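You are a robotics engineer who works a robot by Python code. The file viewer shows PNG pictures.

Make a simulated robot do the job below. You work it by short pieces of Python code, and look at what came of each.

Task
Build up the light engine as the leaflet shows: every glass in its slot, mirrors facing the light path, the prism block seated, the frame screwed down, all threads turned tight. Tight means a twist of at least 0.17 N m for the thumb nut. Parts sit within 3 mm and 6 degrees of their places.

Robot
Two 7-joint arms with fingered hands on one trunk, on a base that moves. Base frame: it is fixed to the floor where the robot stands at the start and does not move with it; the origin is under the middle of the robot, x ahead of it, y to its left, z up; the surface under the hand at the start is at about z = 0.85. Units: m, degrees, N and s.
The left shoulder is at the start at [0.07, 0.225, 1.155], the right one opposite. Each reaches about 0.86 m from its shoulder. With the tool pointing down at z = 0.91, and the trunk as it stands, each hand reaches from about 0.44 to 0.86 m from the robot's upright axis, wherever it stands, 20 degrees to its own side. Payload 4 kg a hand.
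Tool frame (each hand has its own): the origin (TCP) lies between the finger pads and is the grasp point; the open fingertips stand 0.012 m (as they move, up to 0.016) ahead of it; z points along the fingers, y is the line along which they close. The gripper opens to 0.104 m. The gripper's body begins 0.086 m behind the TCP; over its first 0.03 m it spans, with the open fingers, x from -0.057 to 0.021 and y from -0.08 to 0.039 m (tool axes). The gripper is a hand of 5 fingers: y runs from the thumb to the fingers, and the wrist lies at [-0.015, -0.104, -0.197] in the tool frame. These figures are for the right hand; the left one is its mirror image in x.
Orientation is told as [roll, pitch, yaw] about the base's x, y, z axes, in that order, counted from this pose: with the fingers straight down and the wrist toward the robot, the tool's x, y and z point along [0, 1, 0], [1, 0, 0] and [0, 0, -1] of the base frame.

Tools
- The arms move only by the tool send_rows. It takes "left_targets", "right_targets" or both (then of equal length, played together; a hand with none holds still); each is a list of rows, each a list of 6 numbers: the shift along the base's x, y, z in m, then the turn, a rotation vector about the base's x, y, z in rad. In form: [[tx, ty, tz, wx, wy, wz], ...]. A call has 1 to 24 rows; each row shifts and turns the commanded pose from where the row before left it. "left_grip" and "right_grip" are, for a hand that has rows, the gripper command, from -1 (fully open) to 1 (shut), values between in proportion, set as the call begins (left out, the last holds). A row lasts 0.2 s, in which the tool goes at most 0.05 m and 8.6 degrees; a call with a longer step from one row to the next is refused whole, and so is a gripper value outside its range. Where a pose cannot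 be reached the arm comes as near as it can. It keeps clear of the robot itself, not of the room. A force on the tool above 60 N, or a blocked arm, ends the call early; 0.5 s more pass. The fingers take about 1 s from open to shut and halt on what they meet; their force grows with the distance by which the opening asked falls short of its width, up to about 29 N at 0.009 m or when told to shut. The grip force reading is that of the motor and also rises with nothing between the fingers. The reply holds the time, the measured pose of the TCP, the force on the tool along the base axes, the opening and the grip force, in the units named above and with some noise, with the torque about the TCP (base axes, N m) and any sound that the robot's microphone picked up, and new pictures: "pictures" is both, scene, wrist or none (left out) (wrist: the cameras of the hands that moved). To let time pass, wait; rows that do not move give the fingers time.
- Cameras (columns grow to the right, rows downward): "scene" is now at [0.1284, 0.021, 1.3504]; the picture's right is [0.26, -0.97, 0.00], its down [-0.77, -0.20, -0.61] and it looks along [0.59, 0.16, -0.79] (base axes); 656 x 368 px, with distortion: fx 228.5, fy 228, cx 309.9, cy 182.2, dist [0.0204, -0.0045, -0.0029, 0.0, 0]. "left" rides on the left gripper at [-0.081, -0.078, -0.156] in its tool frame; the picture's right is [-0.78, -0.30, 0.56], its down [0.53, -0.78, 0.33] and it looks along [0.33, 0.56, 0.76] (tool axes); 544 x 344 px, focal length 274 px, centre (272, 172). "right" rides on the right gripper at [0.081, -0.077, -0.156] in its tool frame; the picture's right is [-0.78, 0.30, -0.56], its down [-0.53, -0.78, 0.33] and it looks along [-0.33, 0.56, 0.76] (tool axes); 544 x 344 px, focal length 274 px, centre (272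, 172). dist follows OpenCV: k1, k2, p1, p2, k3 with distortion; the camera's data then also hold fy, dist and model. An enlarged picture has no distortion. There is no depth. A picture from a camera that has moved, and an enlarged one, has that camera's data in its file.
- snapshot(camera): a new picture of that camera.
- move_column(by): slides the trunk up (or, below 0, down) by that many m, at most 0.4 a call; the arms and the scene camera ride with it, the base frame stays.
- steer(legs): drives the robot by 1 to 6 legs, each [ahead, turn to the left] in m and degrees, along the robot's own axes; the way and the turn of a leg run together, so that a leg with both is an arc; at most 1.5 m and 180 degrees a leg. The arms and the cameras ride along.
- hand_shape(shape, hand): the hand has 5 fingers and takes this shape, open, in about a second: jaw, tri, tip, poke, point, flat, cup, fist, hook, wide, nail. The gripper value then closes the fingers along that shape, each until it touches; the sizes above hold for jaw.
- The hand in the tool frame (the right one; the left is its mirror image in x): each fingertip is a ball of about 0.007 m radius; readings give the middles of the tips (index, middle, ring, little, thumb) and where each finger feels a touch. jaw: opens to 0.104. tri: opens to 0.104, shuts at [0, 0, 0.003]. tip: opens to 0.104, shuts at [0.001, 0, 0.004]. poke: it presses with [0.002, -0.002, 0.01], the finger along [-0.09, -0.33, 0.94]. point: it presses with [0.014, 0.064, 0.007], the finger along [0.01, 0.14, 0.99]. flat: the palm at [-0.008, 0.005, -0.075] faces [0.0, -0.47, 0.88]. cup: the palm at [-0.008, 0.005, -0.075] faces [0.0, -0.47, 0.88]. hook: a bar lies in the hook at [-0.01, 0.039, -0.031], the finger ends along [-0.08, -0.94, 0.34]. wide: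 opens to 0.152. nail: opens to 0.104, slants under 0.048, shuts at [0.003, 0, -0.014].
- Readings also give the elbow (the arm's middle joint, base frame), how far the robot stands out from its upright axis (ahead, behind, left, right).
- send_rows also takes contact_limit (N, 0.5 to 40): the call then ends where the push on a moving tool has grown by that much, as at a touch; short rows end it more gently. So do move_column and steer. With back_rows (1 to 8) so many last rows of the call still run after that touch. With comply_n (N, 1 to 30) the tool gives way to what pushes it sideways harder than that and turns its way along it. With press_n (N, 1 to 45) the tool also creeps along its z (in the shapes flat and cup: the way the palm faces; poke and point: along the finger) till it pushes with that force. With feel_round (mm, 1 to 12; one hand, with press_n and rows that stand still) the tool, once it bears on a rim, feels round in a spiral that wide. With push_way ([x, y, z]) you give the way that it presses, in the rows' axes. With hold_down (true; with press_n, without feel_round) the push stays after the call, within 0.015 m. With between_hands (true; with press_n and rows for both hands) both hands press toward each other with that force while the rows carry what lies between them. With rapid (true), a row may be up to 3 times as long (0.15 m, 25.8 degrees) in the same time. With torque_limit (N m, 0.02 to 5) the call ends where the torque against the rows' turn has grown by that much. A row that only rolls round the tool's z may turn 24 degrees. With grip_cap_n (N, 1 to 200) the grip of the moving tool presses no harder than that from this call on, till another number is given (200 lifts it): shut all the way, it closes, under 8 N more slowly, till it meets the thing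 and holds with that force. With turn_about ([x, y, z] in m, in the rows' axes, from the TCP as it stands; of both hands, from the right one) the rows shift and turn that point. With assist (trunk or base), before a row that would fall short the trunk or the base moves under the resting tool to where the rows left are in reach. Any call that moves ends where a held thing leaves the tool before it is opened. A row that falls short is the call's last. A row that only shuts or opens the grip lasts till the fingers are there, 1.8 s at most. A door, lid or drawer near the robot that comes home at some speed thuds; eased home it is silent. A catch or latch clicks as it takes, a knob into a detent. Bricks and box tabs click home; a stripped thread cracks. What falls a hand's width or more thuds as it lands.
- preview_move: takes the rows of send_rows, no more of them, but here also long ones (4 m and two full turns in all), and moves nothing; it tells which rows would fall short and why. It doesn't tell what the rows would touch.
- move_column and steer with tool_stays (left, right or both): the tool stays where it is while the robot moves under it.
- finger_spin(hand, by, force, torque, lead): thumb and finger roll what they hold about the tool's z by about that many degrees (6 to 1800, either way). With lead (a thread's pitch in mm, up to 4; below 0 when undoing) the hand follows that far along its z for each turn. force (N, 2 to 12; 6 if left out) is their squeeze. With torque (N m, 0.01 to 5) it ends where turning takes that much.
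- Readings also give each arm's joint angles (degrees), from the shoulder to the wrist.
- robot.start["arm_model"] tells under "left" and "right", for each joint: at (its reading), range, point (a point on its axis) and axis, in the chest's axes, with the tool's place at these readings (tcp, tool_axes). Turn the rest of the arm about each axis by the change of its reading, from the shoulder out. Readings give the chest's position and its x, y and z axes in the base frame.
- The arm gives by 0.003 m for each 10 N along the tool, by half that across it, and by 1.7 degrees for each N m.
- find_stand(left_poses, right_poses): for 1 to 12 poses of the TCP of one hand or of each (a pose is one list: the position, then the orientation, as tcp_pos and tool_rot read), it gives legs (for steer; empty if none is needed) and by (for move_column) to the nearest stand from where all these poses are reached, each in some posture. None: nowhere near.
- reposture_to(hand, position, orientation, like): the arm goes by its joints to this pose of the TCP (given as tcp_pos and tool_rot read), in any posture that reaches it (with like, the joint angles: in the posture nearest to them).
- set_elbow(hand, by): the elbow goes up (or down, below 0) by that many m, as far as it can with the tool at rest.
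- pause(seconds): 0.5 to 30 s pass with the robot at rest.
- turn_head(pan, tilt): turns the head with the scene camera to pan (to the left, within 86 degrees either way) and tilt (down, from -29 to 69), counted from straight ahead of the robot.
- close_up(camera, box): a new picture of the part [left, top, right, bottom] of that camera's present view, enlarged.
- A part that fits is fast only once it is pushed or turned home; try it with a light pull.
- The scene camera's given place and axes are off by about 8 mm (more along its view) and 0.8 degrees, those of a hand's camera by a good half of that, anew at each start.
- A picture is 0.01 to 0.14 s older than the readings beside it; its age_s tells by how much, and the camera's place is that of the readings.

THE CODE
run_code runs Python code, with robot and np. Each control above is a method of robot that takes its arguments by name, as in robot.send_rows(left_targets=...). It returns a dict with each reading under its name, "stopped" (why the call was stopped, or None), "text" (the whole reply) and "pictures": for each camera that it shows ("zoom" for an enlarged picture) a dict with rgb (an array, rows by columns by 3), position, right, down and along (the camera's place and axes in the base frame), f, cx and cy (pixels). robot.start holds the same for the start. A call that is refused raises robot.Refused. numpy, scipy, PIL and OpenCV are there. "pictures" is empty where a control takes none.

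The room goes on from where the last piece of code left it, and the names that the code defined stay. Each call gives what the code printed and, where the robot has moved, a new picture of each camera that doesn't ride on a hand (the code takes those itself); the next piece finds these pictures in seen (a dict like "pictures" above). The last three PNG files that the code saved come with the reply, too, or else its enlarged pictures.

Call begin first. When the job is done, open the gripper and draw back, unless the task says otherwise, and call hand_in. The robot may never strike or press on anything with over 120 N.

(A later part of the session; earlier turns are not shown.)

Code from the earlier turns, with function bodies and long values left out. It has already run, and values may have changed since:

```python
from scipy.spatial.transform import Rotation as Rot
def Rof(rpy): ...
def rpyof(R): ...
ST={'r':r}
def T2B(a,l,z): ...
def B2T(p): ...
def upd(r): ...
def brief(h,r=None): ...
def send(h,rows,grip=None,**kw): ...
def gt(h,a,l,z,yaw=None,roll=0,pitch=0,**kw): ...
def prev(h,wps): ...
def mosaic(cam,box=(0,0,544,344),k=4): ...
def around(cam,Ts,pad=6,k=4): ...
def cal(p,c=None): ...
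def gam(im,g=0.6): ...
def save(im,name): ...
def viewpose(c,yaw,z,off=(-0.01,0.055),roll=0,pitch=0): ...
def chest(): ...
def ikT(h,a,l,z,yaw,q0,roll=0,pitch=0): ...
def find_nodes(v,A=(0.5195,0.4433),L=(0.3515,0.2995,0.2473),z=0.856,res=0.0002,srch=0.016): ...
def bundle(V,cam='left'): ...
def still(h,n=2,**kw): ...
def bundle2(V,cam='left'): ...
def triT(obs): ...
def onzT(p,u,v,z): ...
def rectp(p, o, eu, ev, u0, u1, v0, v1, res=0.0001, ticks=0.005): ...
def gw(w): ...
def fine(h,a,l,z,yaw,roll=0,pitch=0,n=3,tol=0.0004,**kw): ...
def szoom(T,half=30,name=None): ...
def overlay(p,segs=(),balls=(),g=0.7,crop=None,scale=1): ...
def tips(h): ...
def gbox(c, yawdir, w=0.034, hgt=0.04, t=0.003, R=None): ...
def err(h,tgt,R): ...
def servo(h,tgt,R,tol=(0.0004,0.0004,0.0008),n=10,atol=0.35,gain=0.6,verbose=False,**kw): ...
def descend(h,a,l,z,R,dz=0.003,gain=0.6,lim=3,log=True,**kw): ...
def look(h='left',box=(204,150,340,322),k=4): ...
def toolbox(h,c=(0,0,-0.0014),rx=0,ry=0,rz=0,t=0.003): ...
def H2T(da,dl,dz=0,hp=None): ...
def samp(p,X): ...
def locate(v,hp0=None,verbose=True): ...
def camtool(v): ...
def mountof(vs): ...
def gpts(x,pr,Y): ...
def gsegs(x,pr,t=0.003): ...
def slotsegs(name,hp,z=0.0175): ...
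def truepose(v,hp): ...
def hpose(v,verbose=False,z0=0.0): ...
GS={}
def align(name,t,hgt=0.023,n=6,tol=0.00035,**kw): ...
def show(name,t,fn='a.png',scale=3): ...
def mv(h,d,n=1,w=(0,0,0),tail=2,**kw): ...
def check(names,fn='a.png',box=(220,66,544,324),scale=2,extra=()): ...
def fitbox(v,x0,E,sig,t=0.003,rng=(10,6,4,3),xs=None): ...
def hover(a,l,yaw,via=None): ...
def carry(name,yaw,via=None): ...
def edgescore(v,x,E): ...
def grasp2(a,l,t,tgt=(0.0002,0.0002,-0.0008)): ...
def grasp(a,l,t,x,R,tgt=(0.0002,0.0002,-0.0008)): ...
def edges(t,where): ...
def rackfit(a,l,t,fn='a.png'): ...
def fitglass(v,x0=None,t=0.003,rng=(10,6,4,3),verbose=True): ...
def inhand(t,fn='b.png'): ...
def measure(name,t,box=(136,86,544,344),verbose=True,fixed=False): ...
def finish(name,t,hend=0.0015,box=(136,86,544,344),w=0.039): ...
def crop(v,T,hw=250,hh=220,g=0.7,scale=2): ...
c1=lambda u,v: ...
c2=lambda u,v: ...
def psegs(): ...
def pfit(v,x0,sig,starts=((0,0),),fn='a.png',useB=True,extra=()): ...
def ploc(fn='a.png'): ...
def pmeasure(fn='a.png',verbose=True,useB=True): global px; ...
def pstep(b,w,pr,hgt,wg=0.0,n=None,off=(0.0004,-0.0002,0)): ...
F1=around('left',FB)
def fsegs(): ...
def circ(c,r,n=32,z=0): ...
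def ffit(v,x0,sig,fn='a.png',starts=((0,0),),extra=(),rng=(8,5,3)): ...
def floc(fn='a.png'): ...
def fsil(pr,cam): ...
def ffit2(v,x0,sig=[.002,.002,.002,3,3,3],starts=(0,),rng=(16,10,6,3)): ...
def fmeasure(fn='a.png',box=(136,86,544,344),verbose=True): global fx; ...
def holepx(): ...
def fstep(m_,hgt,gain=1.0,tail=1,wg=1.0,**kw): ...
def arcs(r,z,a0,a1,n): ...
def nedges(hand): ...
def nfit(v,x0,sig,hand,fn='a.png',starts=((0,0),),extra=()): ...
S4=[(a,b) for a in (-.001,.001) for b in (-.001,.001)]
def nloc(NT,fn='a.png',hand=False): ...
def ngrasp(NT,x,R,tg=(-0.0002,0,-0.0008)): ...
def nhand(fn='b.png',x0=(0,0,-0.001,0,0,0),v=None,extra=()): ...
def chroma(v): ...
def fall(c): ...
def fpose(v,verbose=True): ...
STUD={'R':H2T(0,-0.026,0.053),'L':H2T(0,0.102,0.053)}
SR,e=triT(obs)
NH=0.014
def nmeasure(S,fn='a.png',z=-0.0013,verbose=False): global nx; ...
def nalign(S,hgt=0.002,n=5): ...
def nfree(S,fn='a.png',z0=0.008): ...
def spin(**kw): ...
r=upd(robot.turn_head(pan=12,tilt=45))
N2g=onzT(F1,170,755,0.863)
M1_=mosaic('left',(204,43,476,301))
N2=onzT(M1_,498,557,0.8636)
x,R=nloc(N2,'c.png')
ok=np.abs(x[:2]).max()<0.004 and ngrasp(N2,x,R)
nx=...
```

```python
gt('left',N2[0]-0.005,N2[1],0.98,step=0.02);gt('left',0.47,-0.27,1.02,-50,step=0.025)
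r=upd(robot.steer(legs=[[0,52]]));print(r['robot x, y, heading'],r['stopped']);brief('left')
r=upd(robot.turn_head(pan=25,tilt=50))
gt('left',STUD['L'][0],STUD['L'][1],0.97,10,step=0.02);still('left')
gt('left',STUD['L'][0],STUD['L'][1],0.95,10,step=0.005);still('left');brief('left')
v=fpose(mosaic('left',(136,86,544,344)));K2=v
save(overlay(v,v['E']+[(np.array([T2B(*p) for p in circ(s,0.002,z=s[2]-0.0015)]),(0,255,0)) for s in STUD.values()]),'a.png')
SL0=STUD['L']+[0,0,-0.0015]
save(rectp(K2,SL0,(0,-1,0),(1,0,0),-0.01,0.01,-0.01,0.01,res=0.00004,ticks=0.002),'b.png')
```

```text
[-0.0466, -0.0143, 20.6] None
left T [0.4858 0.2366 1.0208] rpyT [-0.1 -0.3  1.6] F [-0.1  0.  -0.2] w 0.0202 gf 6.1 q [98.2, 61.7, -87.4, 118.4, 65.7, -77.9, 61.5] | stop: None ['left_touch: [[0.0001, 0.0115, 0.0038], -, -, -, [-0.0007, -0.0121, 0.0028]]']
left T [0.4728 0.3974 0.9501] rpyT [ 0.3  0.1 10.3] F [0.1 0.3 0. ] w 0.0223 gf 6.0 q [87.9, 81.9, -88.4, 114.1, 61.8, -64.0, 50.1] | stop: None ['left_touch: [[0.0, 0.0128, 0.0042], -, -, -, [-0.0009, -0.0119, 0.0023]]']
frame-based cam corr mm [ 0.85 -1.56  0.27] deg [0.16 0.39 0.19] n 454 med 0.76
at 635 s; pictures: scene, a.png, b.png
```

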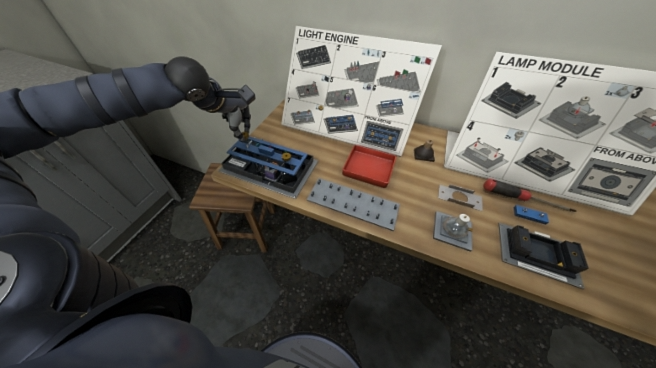

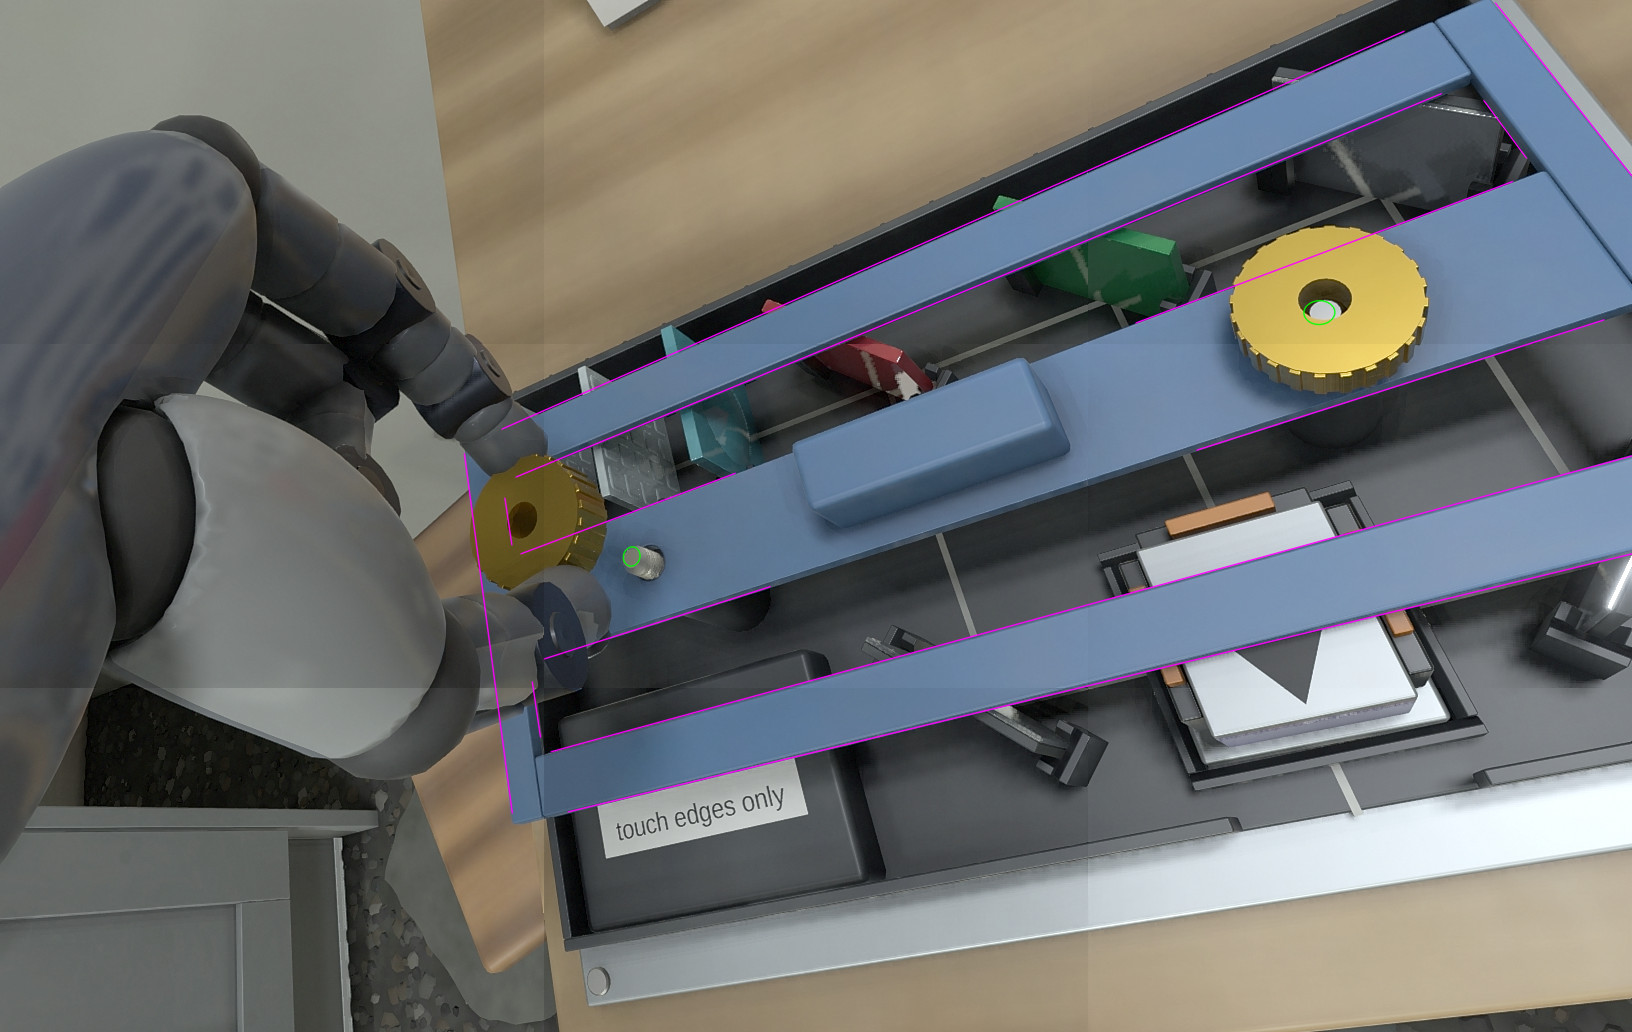

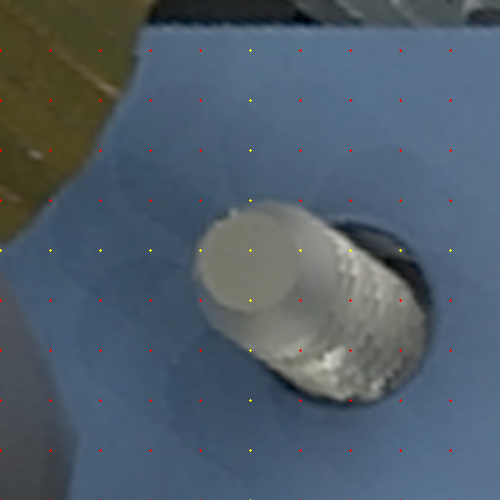

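```python
SLs=SL0+[-0.00044,0.0001,0]
def nmeasure(S,fn='a.png',z=-0.0008,verbose=False):
    global nx
    v=fpose(mosaic('left',(136,86,544,344)),verbose);GS['v']=v
    ex=[(np.array([T2B(*p) for p in circ(S,0.002,z=S[2])]),(0,255,0))]
    nx=nfit(v,np.array([nx[0],nx[1],z,0,0,0]),[.002,.002,.0001,2,2,0.01],True,fn,S4,ex)[0];pr=camtool(v)
    c=(cal(v)['position']-pr[0])@pr[1];nx[:3]=c+(nx[:3]-c)*(z-c[2])/(nx[2]-c[2])
    top=B2T(gpts(nx,pr,[0,0,0])[0]);ax=B2T(pr[1][:,2]);b=top+ax*NH
    w=np.cross(ax,[0,0,-1.])
    print('   used',(nx[:3]*1000).round(2),'nut bottom - stud tip mm',((b-S)*1000).round(2),'tool tilt err',np.degrees(w).round(1))
    return b,w,pr
def nalign(S,hgt=0.002,n=5,tol=0.0005):
    for i in range(n):
        b,w,pr=nmeasure(S);e=S+[0.0003,0.0004,hgt]-b
        if np.linalg.norm(e[:2])<tol and abs(e[2])<0.001: return True
        g=1 if np.linalg.norm(e)>0.003 else 0.75
        r=mv('left',e*g,max(1,int(np.ceil(np.linalg.norm(e)/0.004))),np.degrees(w) if np.linalg.norm(w)>0.01 else (0,0,0),contact_limit=2.5)
        if r['stopped']: return False
    return False
nx=np.array([0,0.0006,-0.0008,0,0,0])
ok=nalign(SLs,0.0025,n=6);print(ok)
if ok:
    r=mv('left',(0,0,-0.009),12,contact_limit=2)
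    r=still('left',3);print(r['left_mean force'],r['left_wrist_torque'],r.get('left_touch'))
    nmeasure(SLs)
szoom(SLs,14,'b.png');
```

```text
nut in tool mm [-0.12  1.06 -0.78] [ 2.1 -1.1] prior [ 0.   0.6 -0.8] 60 0.48 score 29.1
   used [-0.13  1.05 -0.8 ] nut bottom - stud tip mm [-0.62 -1.07 27.55] tool tilt err [-0.3 -0.5 -0. ]
 mv [  0.9   1.5 -25.1] -> T [0.4724 0.3987 0.9261] F [-0.   0.2 -0.2] w 0.0208 gf 5.8  
nut in tool mm [0.38 1.12 0.26] [ 0.2 -0.4] prior [-0.1  1.  -0.8] 60 0.49 score 29.4
   used [-0.2   0.55 -0.8 ] nut bottom - stud tip mm [-0.98  0.57  2.4 ] tool tilt err [ 0.1 -0.3  0. ]
 mv [ 1.  -0.1  0.1] -> T [0.4744 0.3984 0.9244] F [0.1 0.  0.2] w 0.0208 gf 6.1  
nut in tool mm [0.51 1.24 0.42] [ 0.1 -0.3] prior [-0.2  0.6 -0.8] 60 0.48 score 29.4
   used [-0.15  0.58 -0.8 ] nut bottom - stud tip mm [0.53 0.06 2.22] tool tilt err [-0.  -0.2 -0. ]
True
 mv [ 0.  0. -9.] -> T [0.474  0.3978 0.9209] F [-0.3 -2.7 -1.2] w 0.0219 gf 6.1 stopped in row 8 (left hand): the force on the tool changed by as much as was asked; the commanded pose now lies on the row's line, as far along as the tool got 
[0.57, -1.73, -1.12] [0.02, -0.02, -0.02] [[0.0002, 0.0123, 0.0043], None, None, None, [-0.001, -0.0113, 0.0018]]
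nut in tool mm [-1.1   0.65  0.07] [0.  0.5] prior [-0.1  0.6 -0.8] 60 0.47 score 28.8
   used [-1.56  0.18 -0.8 ] nut bottom - stud tip mm [-0.8  -1.43 -1.87] tool tilt err [ 0.1 -0.3  0. ]
at 640 s; pictures: scene, a.png, b.png
```

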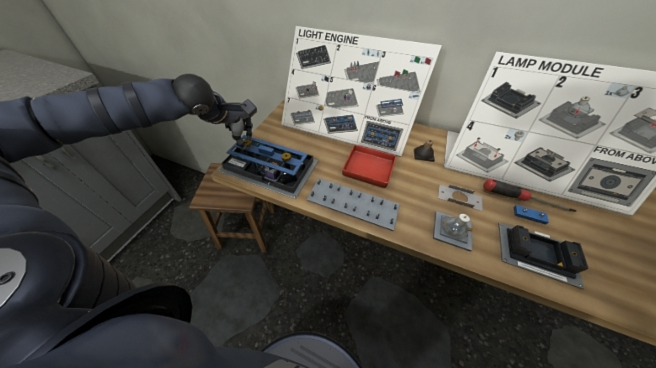

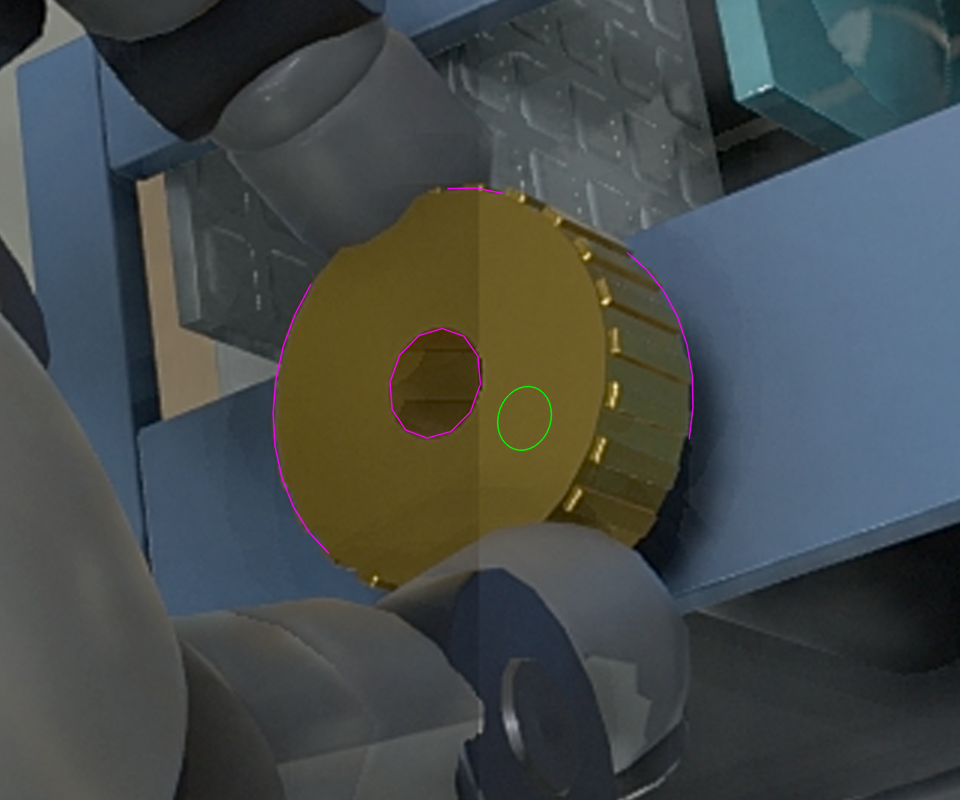

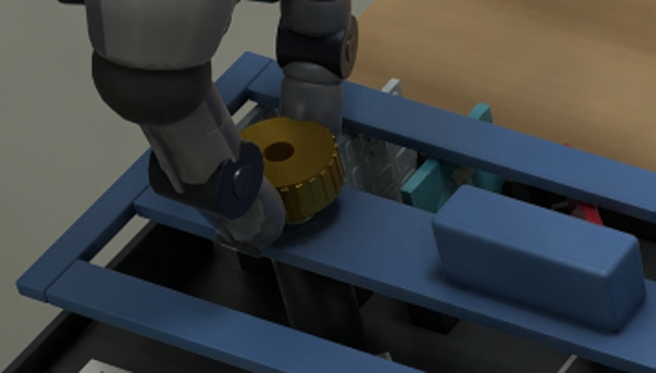

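```python
def nfree(S,fn='a.png',z0=0.008):
    v=fpose(mosaic('left',(136,86,544,344)),False);GS['v']=v;p,R=camtool(v);C=[]
    Q=Rot.from_matrix(R.T@Rof([0,0,rpyof(R)[2]])).as_euler('xyz',degrees=True);E=nedges(True)
    for dz in (-0.002,-0.001,0,0.001,0.002):
        x0=np.r_[R.T@(T2B(*(S+[0.0003,0.0004,z0+dz]))-p),Q]
        x,n,md=fitbox(v,x0,E,[.001,.001,.003,0.2,0.2,0.01],rng=(8,5,3));C.append((edgescore(v,x,E),x))
    sc,x=max(C,key=lambda c:c[0]);top=B2T(gpts(x,(p,R),[0,0,0])[0])
    cam=B2T(cal(v)['position']);d=top-cam;s=((S+[0.0003,0.0004,0]-cam)[:2]@d[:2])/(d[:2]@d[:2]);top=cam+d*s
    xt=R.T@(T2B(*top)-p)
    print('nut top - stud tip mm',((top-S)*1000).round(2),'in tool',(xt*1000).round(2),'score %.1f'%sc)
    if fn: save(overlay(v,[(gpts(x,(p,R),e),(255,0,255)) for e in E],crop=(gpts(x,(p,R),[0,0,0.005])[0],480,400),scale=3),fn)
    return top,xt,R
nfree(SLs,z0=0.010)
print(ST['r']['left_fingertips'])
```

```text
nut top - stud tip mm [0.17 0.49 9.79] in tool [-0.33  1.43  1.5 ] score 28.9
[[0.0001, 0.0168, 0.0036], [0.0082, -0.003, -0.0582], [0.0246, -0.0051, -0.0663], [0.0368, -0.0046, -0.0709], [-0.0007, -0.0187, 0.0019]]
at 640 s; pictures: a.png
```

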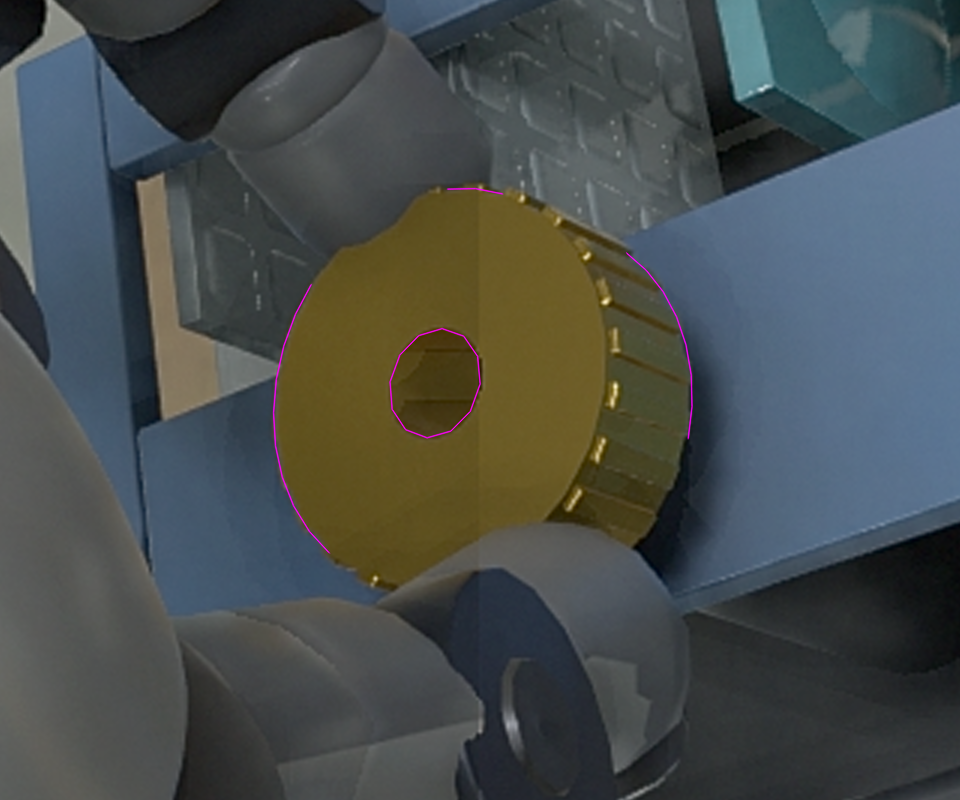

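```python
r=mv('left',(0.0005,-0.0007,-0.0012),3,contact_limit=3,tail=3)
top,xt,R=nfree(SLs,None,z0=0.0095)
r=still('left',4,grip=gw(0.029))
top,xt,R=nfree(SLs,None,z0=0.0095)
e=xt-np.array([0.0002,0.0008,-0.0012])
if np.abs(e).max()<0.003:
    mv('left',B2T(R@e),2,contact_limit=3)
    nfree(SLs,None,z0=0.0095)
    r=spin(by=360,force=6,torque=0.08,lead=1.0)
nfree(SLs,z0=0.0085);szoom(SLs,14,'b.png');
```

```text
mv [ 0.5 -0.7 -1.2] -> T [0.4741 0.3974 0.9208] F [-0.1 -1.4 -0.6] w 0.0218 gf 6.5  
nut top - stud tip mm [0.4  0.33 9.41] in tool [0.33 1.54 1.72] score 29.2
nut top - stud tip mm [0.43 0.31 9.35] in tool [0.22 1.28 0.71] score 28.3
 mv [ 0.5  0.1 -1.9] -> T [0.4735 0.3989 0.9179] F [-0.2 -0.3  0. ] w 0.0303 gf 0.0  
nut top - stud tip mm [0.47 0.29 9.24] in tool [ 0.31  1.03 -0.36] score 27.8
time: 668.9 | left_tcp_pos: [0.2945, 0.5441, 0.9162] | left_tool_rot: [-0.1, 0.0, 31.7] | left_ft_force: [0.8, 0.3, -0.1] | left_mean force: [0.25, 0.2, 0.18] | left_wrist_torque: [0.03, -0.01, 0.02] | left_grip_width: 0.0273 | left_finger_force: 0.1 | fingers rolled: 360.0 | strokes: 11 | stopped: None
nut top - stud tip mm [0.44 0.31 7.99] in tool [-0.07  0.56 -0.77] score 27.8
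at 669 s; pictures: scene, a.png, b.png
```

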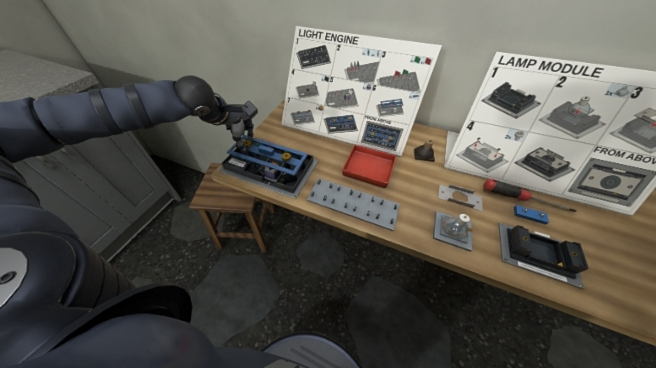

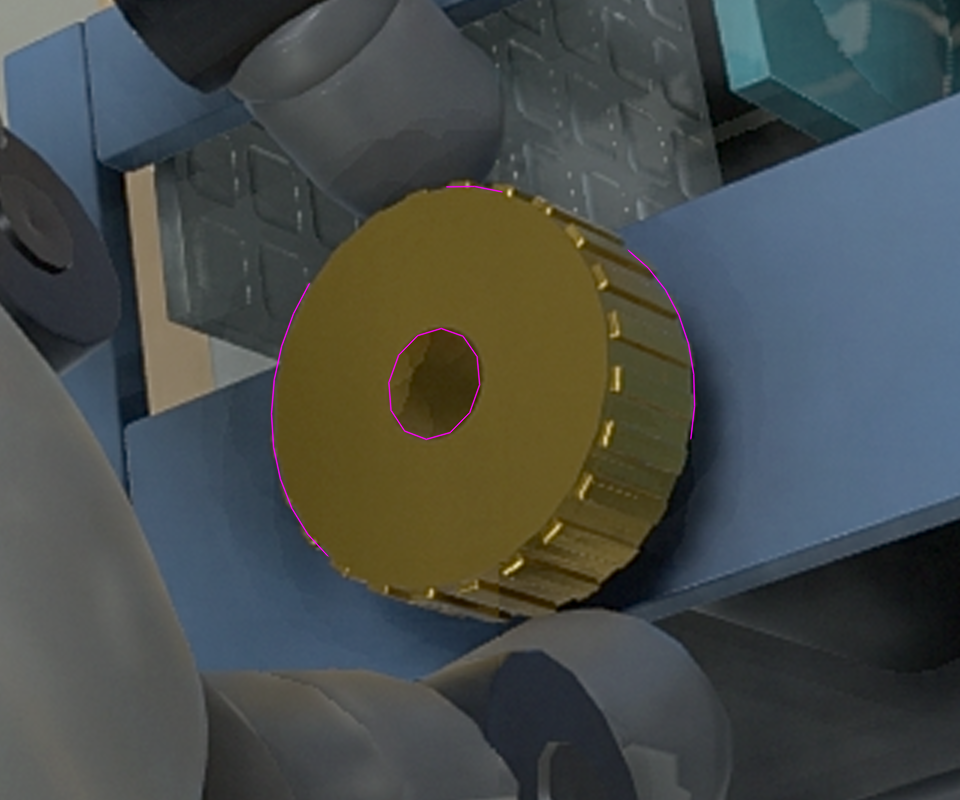

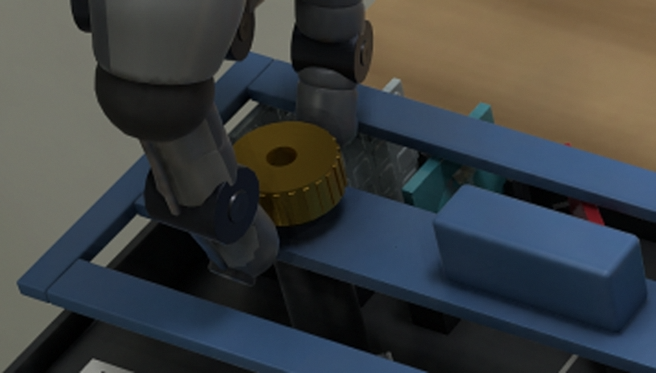

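```python
r=spin(by=960,force=6,torque=0.08,lead=1.0)
top,xt,R=nfree(SLs,z0=0.006);szoom(SLs,14,'b.png');
```

```text
time: 739.8 | left_tcp_pos: [0.2895, 0.537, 0.9176] | left_tool_rot: [0.2, 0.0, -48.3] | left_ft_force: [0.9, -0.3, -0.4] | left_mean force: [-0.82, -0.01, 0.01] | left_wrist_torque: [0.02, 0.0, -0.03] | left_grip_width: 0.0274 | left_finger_force: 0.1 | fingers rolled: 960.0 | strokes: 27 | stopped: None
nut top - stud tip mm [0.35 0.55 4.01] in tool [ 6.24 -2.78 -2.22] score 29.0
at 740 s; pictures: scene, a.png, b.png
```

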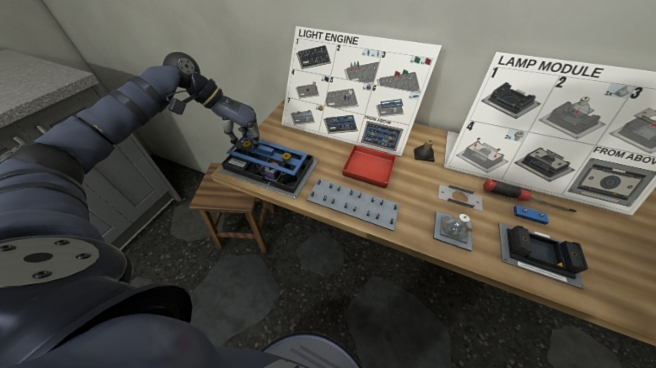

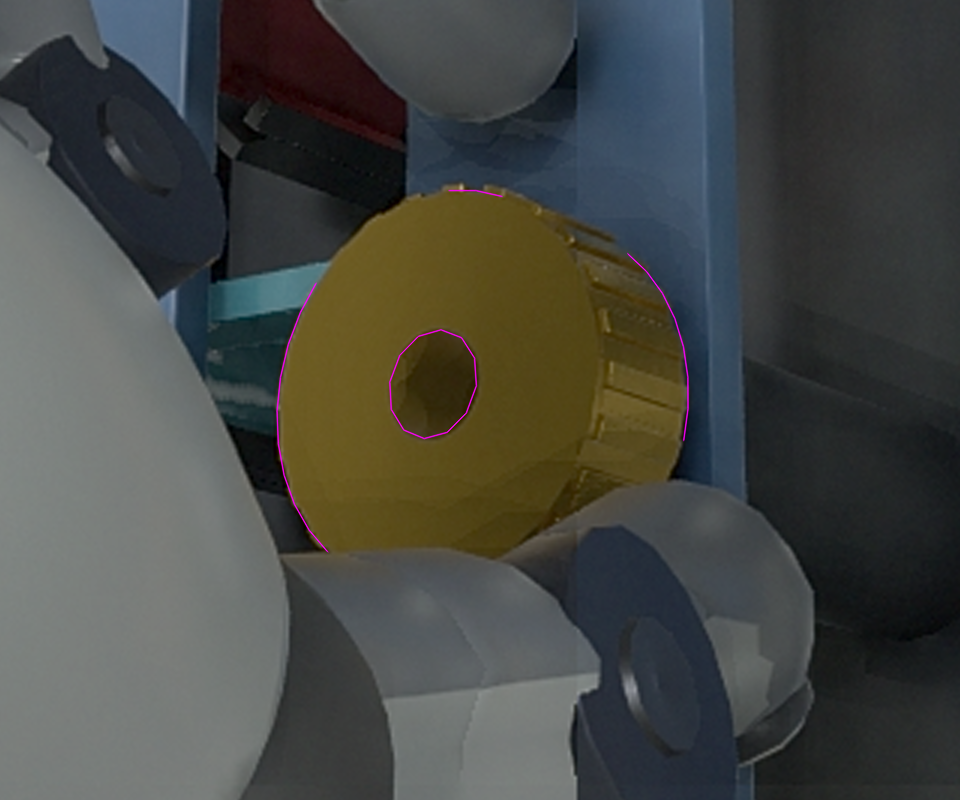

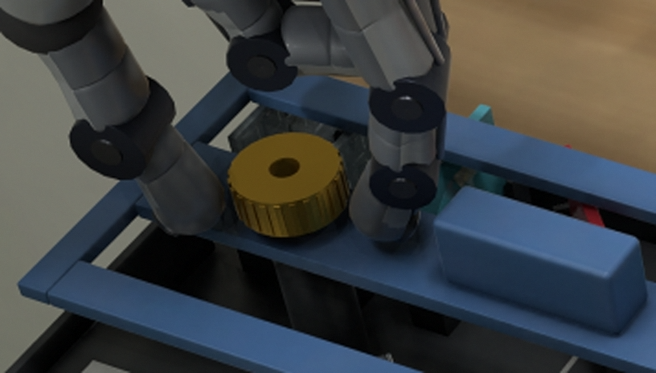

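```python
print(ST['r']['text'])
mv('left',(0,0,0.025),6,contact_limit=3)
gt('left',SLs[0],SLs[1],0.95,10,grip=gw(0.033),step=0.01);still('left',3);brief('left')
v=fpose(mosaic('left',(136,86,544,344)));save(overlay(v,v['E']),'c.png')
gt('left',SLs[0],SLs[1],0.935,10,step=0.005);still('left')
top,xt,R=nfree(SLs,z0=0.006);szoom(H2T(0,0.038,0.05),24,'b.png');
```

```text
time: 739.8
left_tcp_pos: [0.2895, 0.537, 0.9176]
left_tool_rot: [0.2, 0.0, -48.3]
left_ft_force: [0.9, -0.3, -0.4]
left_mean force: [-0.82, -0.01, 0.01]
left_wrist_torque: [0.02, 0.0, -0.03]
left_grip_width: 0.0274
left_finger_force: 0.1
left_shape: tip
left_fingertips: [[-0.0003, 0.021, 0.004], [0.008, -0.0047, -0.0481], [0.0249, -0.0063, -0.0564], [0.0364, -0.0083, -0.0618], [0.0002, -0.0221, 0.0029]]
left_joint angles: [45.5, 68.2, -36.3, 84.5, 105.7, -80.9, -61.0]
left_elbow: [-0.0638, 0.537, 1.0706]
right_tcp_pos: [0.4921, -0.2217, 1.1219]
right_tool_rot: [0.2, 0.1, -9.2]
right_ft_force: [-0.2, 0.2, 0.8]
right_mean force: [0.13, 0.06, 0.01]
right_wrist_torque: [0.04, -0.01, -0.01]
right_grip_width: 0.1038
right_finger_force: 0.1
right_shape: jaw
right_fingertips: [[0.0059, 0.0577, 0.0032], [-0.0111, 0.0595, 0.0038], [-0.028, 0.0589, 0.0001], [-0.0433, 0.0572, -0.019], [-0.0006, -0.0591, 0.0022]]
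right_joint angles: [76.4, 74.4, -38.4, 124.7, -109.2, 112.7, -115.1]
right_elbow: [0.3014, -0.468, 1.1455]
trunk travel left (down, up): [-0.647, 0.293]
robot x, y, heading: [-0.0466, -0.0143, 20.5]
stands out: [0.574, 0.27, 0.595, 0.615]
chest position: [-0.0452, -0.0178, 1.1523]
chest axes: [[0.9377, 0.3476, -0.0001], [-0.3476, 0.9377, 0.0], [0.0001, 0.0001, 1.0]]
head pan, tilt: [25.0, 50.1]
fingers rolled: 960.0
strokes: 27
 mv [ 0.  0. 25.] -> T [0.4669 0.3923 0.9438] F [0.  0.1 0.3] w 0.0274 gf 0.2  
left T [0.4723 0.398  0.9499] rpyT [ 0.1 -0.3  9.9] F [ 0.9 -0.1 -0.5] w 0.0317 gf 0.0 q [41.4, 78.0, -36.7, 114.0, 58.4, -71.0, 44.7] | stop: None []
frame-based cam corr mm [-0.64 -1.88 -0.44] deg [0.24 0.32 0.29] n 466 med 0.97
nut top - stud tip mm [0.12 0.53 5.6 ] in tool [ 0.19  1.83 18.51] score 29.3
at 747 s; pictures: scene, c.png, a.png, b.png
```

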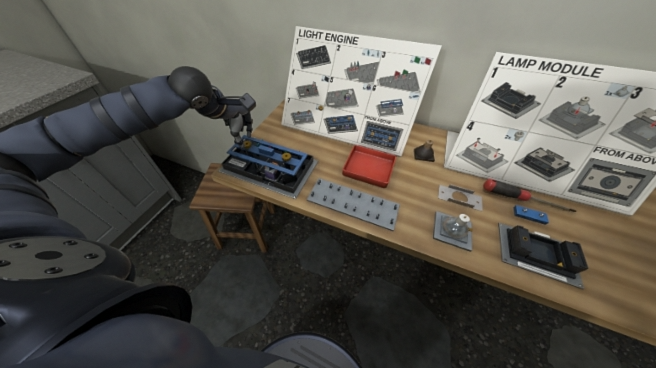

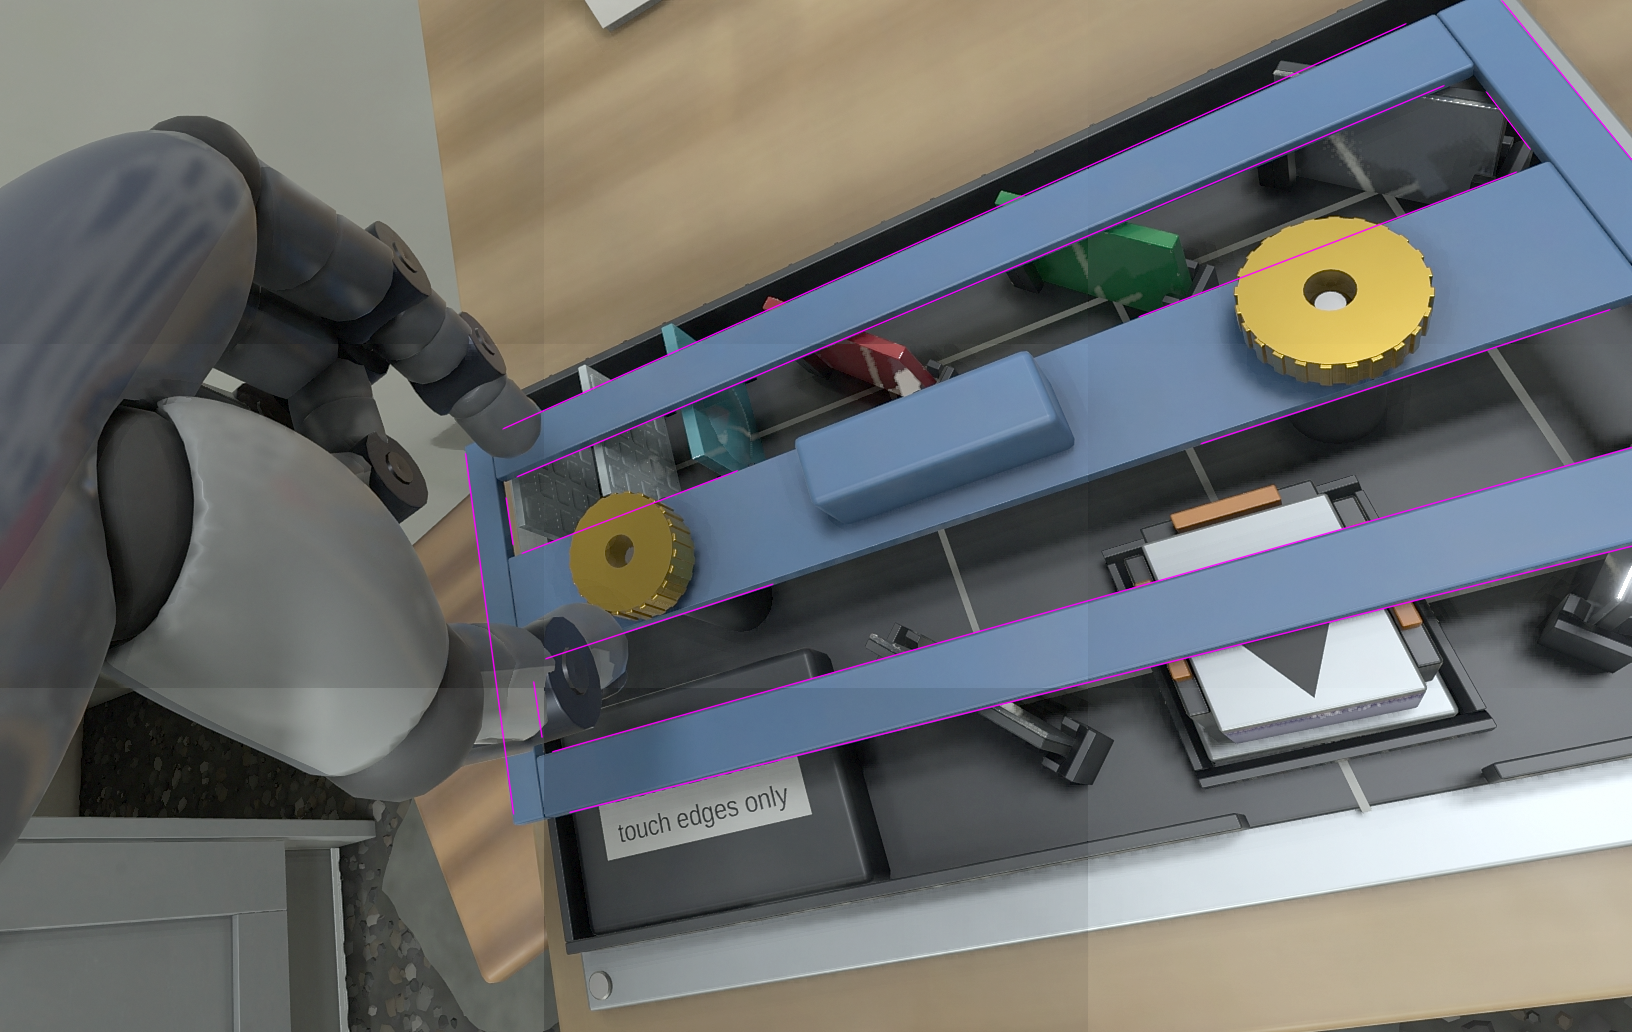

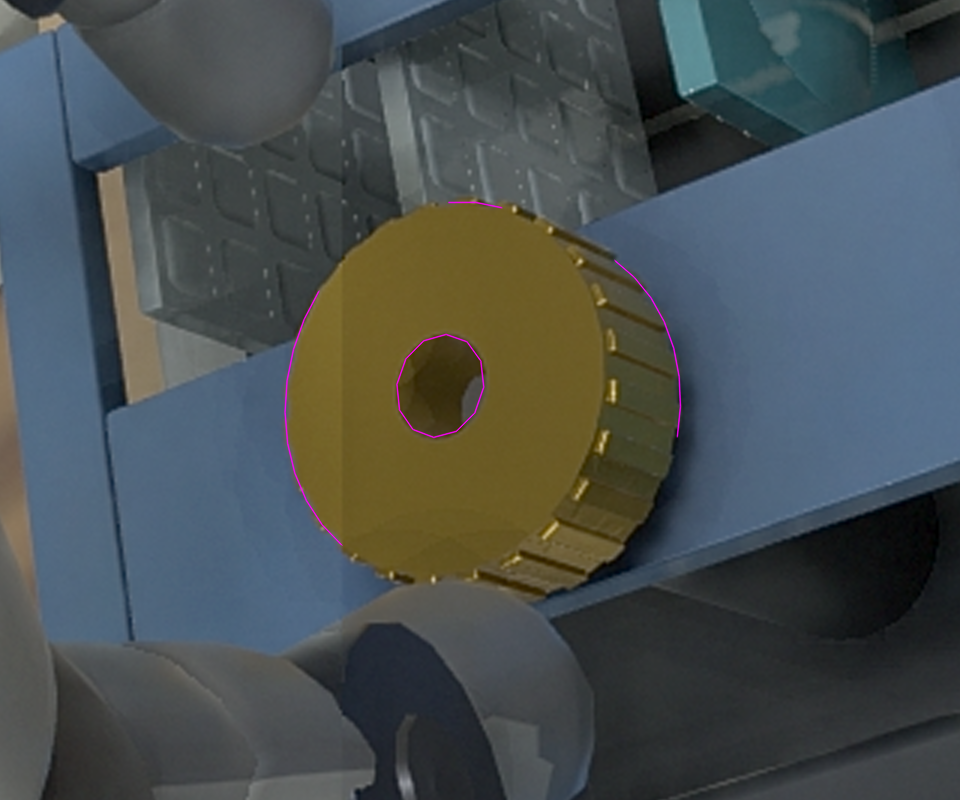

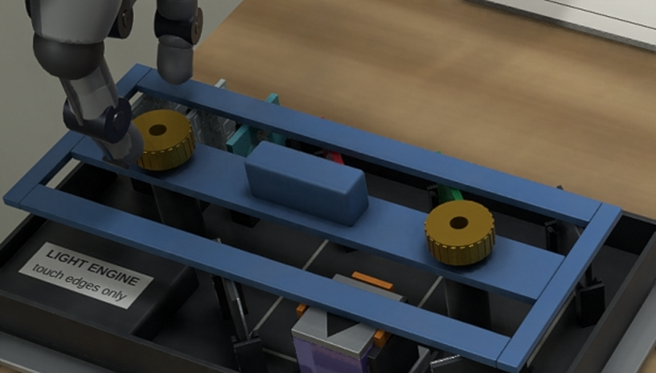

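```python
def centre(S,tg=(0.0001,0.0006,-0.0015)):
    tg=np.array(tg)
    for i in range(5):
        top,xt,R=nfree(S,None,z0=0.0056);e=xt-tg
        if abs(e[0])<0.0005 and abs(e[1])<0.0007 and abs(e[2])<0.0008: return True
        d=B2T(R@e)
        if abs(d[2])>0.006:
            mv('left',(d[0],d[1],-0.002),1,contact_limit=3,tail=1);r=mv('left',(0,0,d[2]+0.002),6,contact_limit=3)
        else: r=mv('left',d*0.8,1,contact_limit=3)
        if r['stopped']: return False
    return False
def wrench(n=6):
    Fs=[];Ts=[];snd=[]
    for i in range(n):
        r=still('left',1);Fs.append(r['left_ft_force']);Ts.append(r['left_wrist_torque'])
    return B2T(np.mean(Fs,0)),B2T(np.mean(Ts,0)),np.std(Ts,0)[2]
print(centre(SLs))
F0,T0,sd=wrench(12);print('zero',F0.round(2),T0.round(3),sd)
r=send('left',[[0]*6]*5,grip=1,grip_cap_n=22);print('closed',r['left_grip_width'],r['left_finger_force'],r.get('left_touch'),r['left_fingertips'])
print(wrench());nfree(SLs,z0=0.0056);
```

```text
nut top - stud tip mm [0.12 0.53 5.59] in tool [ 0.19  1.83 18.52] score 29.1
 mv [ 1.1  0.2 -2. ] -> T [0.4742 0.3979 0.9322] F [-0.4  0.3  0.1] w 0.0317 gf 0.0  
 mv [  0.   0. -18.] -> T [0.4741 0.3979 0.9134] F [-0.4 -0.   0.5] w 0.0317 gf 0.1  
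nut top - stud tip mm [0.43 0.31 5.27] in tool [ 0.8   0.65 -1.23] score 26.6
 mv [-0.1  0.6 -0.2] -> T [0.4754 0.3982 0.9119] F [0.1 0.1 0.3] w 0.0317 gf 0.1  
nut top - stud tip mm [0.11 0.53 5.88] in tool [-0.58  0.38 -1.99] score 27.3
 mv [-0.1 -0.6  0.4] -> T [0.4744 0.3979 0.9148] F [ 0.1 -0.1 -0.3] w 0.0317 gf 0.0  
nut top - stud tip mm [0.36 0.36 5.34] in tool [ 0.61  1.   -0.94] score 27.0
 mv [ 0.2  0.5 -0.4] -> T [0.4744 0.398  0.9145] F [0.4 0.3 0.1] w 0.0317 gf 0.0  
nut top - stud tip mm [0.18 0.49 5.82] in tool [ 0.2   0.9  -1.67] score 26.6
True
zero [-0.13  0.01  0.12] [-0.002 -0.002  0.   ] 0.014719601443879746
closed 0.0179 22.1 [[0.001, 0.0128, 0.0039], None, None, None, [0.0004, -0.0134, 0.0028]] [[0.0002, 0.0145, 0.0039], [0.0086, -0.0034, -0.056], [0.0251, -0.0062, -0.0639], [0.0351, -0.0061, -0.0692], [-0.0004, -0.0183, 0.0027]]
(array([ 0.9352, -3.6286,  0.3833]), array([-0.0103, -0.0353, -0.0233]), np.float64(0.013743685418725537))
nut top - stud tip mm [0.38 0.34 5.31] in tool [ 1.41  0.96 -1.72] score 26.9
at 759 s; pictures: scene, a.png
```

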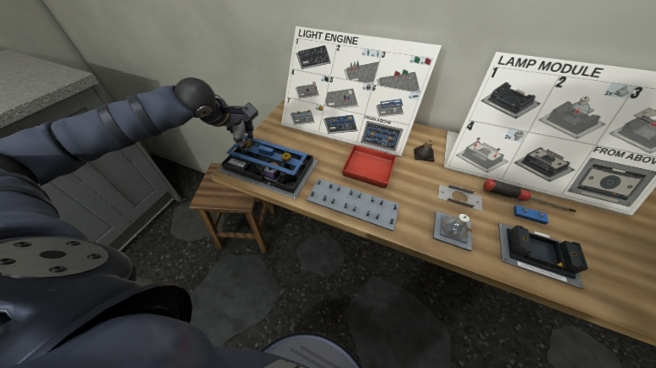

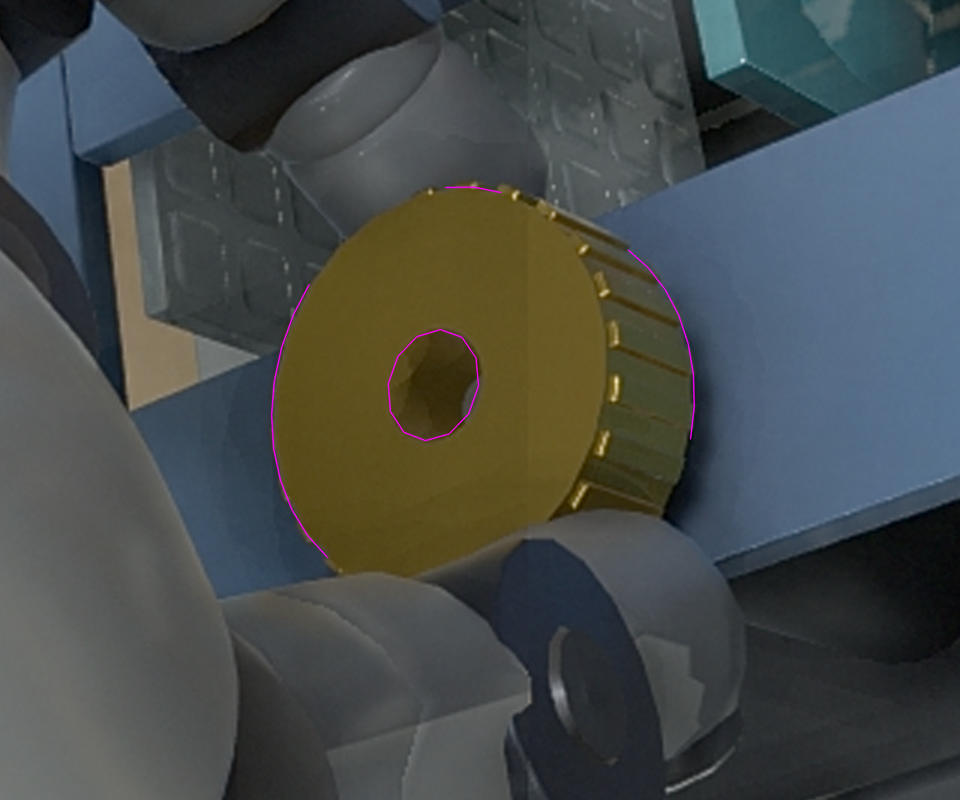

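```python
print(wrench(6))
brief('left')
```

```text
(array([ 0.657 , -3.6981,  0.1667]), array([-0.0073, -0.0276, -0.0117]), np.float64(0.030776975521032313))
left T [0.4747 0.3964 0.9139] rpyT [-0.2  0.3  9.8] F [ 0.7 -4.2  0.8] w 0.0183 gf 21.8 q [37.6, 77.2, -38.5, 112.9, 55.2, -66.6, 46.1] | stop: None ['left_touch: [[0.0008, 0.012, 0.0035], -, -, -, [0.0015, -0.0132, 0.0026]]']
at 761 s; pictures: scene
```

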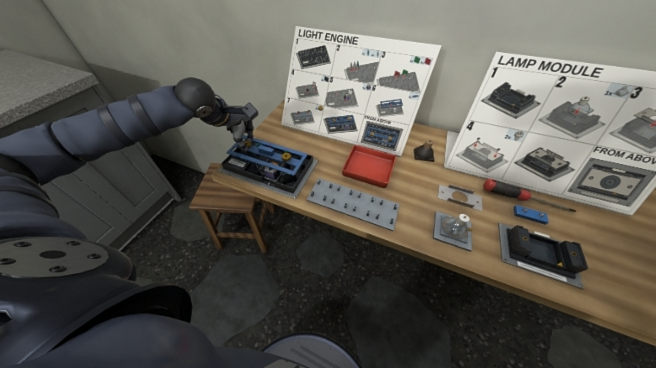

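```python
mv('left',(0.0001,-0.0006,0),1)
print(wrench(6))
top,xt,R=nfree(SLs,'a.png',z0=0.0056)
print(ST['r']['text'])
```

```text
mv [ 0.1 -0.6  0. ] -> T [0.4747 0.3961 0.9138] F [ 1.  -2.4 -0.1] w 0.0183 gf 22.4  
(array([ 0.7505, -3.2334, -0.0667]), array([-0.0163, -0.0276,  0.0317]), np.float64(0.01343709624716425))
nut top - stud tip mm [0.11 0.53 5.77] in tool [ 1.74  0.87 -2.4 ] score 27.2
time: 763.5
left_tcp_pos: [0.2959, 0.5419, 0.9128]
left_tool_rot: [-0.1, 0.2, 31.4]
left_ft_force: [1.6, -3.0, 0.0]
left_mean force: [2.01, -2.54, 0.24]
left_wrist_torque: [0.04, 0.0, 0.03]
left_grip_width: 0.0183
left_finger_force: 22.1
left_shape: tip
left_fingertips: [[0.0002, 0.0145, 0.0039], [0.0082, -0.0016, -0.0578], [0.0256, -0.0041, -0.0643], [0.0378, -0.0061, -0.0689], [-0.0001, -0.0174, 0.0021]]
left_touch: [[0.0006, 0.0116, 0.0038], -, -, -, [0.0013, -0.0131, 0.0008]]
left_joint angles: [37.6, 77.1, -38.5, 113.0, 54.9, -66.8, 46.3]
left_elbow: [-0.1071, 0.5375, 1.0924]
right_tcp_pos: [0.4924, -0.2222, 1.1217]
right_tool_rot: [0.2, 0.1, -9.2]
right_ft_force: [0.4, 0.0, 0.8]
right_mean force: [0.48, 0.24, -0.25]
right_wrist_torque: [0.03, 0.02, -0.03]
right_grip_width: 0.1038
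right_finger_force: 0.0
right_shape: jaw
right_fingertips: [[0.0059, 0.0577, 0.0032], [-0.0111, 0.0595, 0.0038], [-0.028, 0.0589, 0.0001], [-0.0433, 0.0572, -0.019], [-0.0006, -0.0591, 0.0022]]
right_joint angles: [76.4, 74.4, -38.4, 124.7, -109.2, 112.7, -115.1]
right_elbow: [0.3014, -0.468, 1.1455]
left joints allow a turn about the tool's z of: [200.0, -130.0]
trunk travel left (down, up): [-0.647, 0.293]
robot x, y, heading: [-0.0466, -0.0143, 20.5]
stands out: [0.56, 0.27, 0.616, 0.616]
chest position: [-0.0449, -0.0183, 1.1523]
chest axes: [[0.9377, 0.3475, -0.0002], [-0.3475, 0.9377, 0.0005], [0.0004, -0.0004, 1.0]]
head pan, tilt: [25.0, 50.1]
at 764 s; pictures: scene, a.png
```

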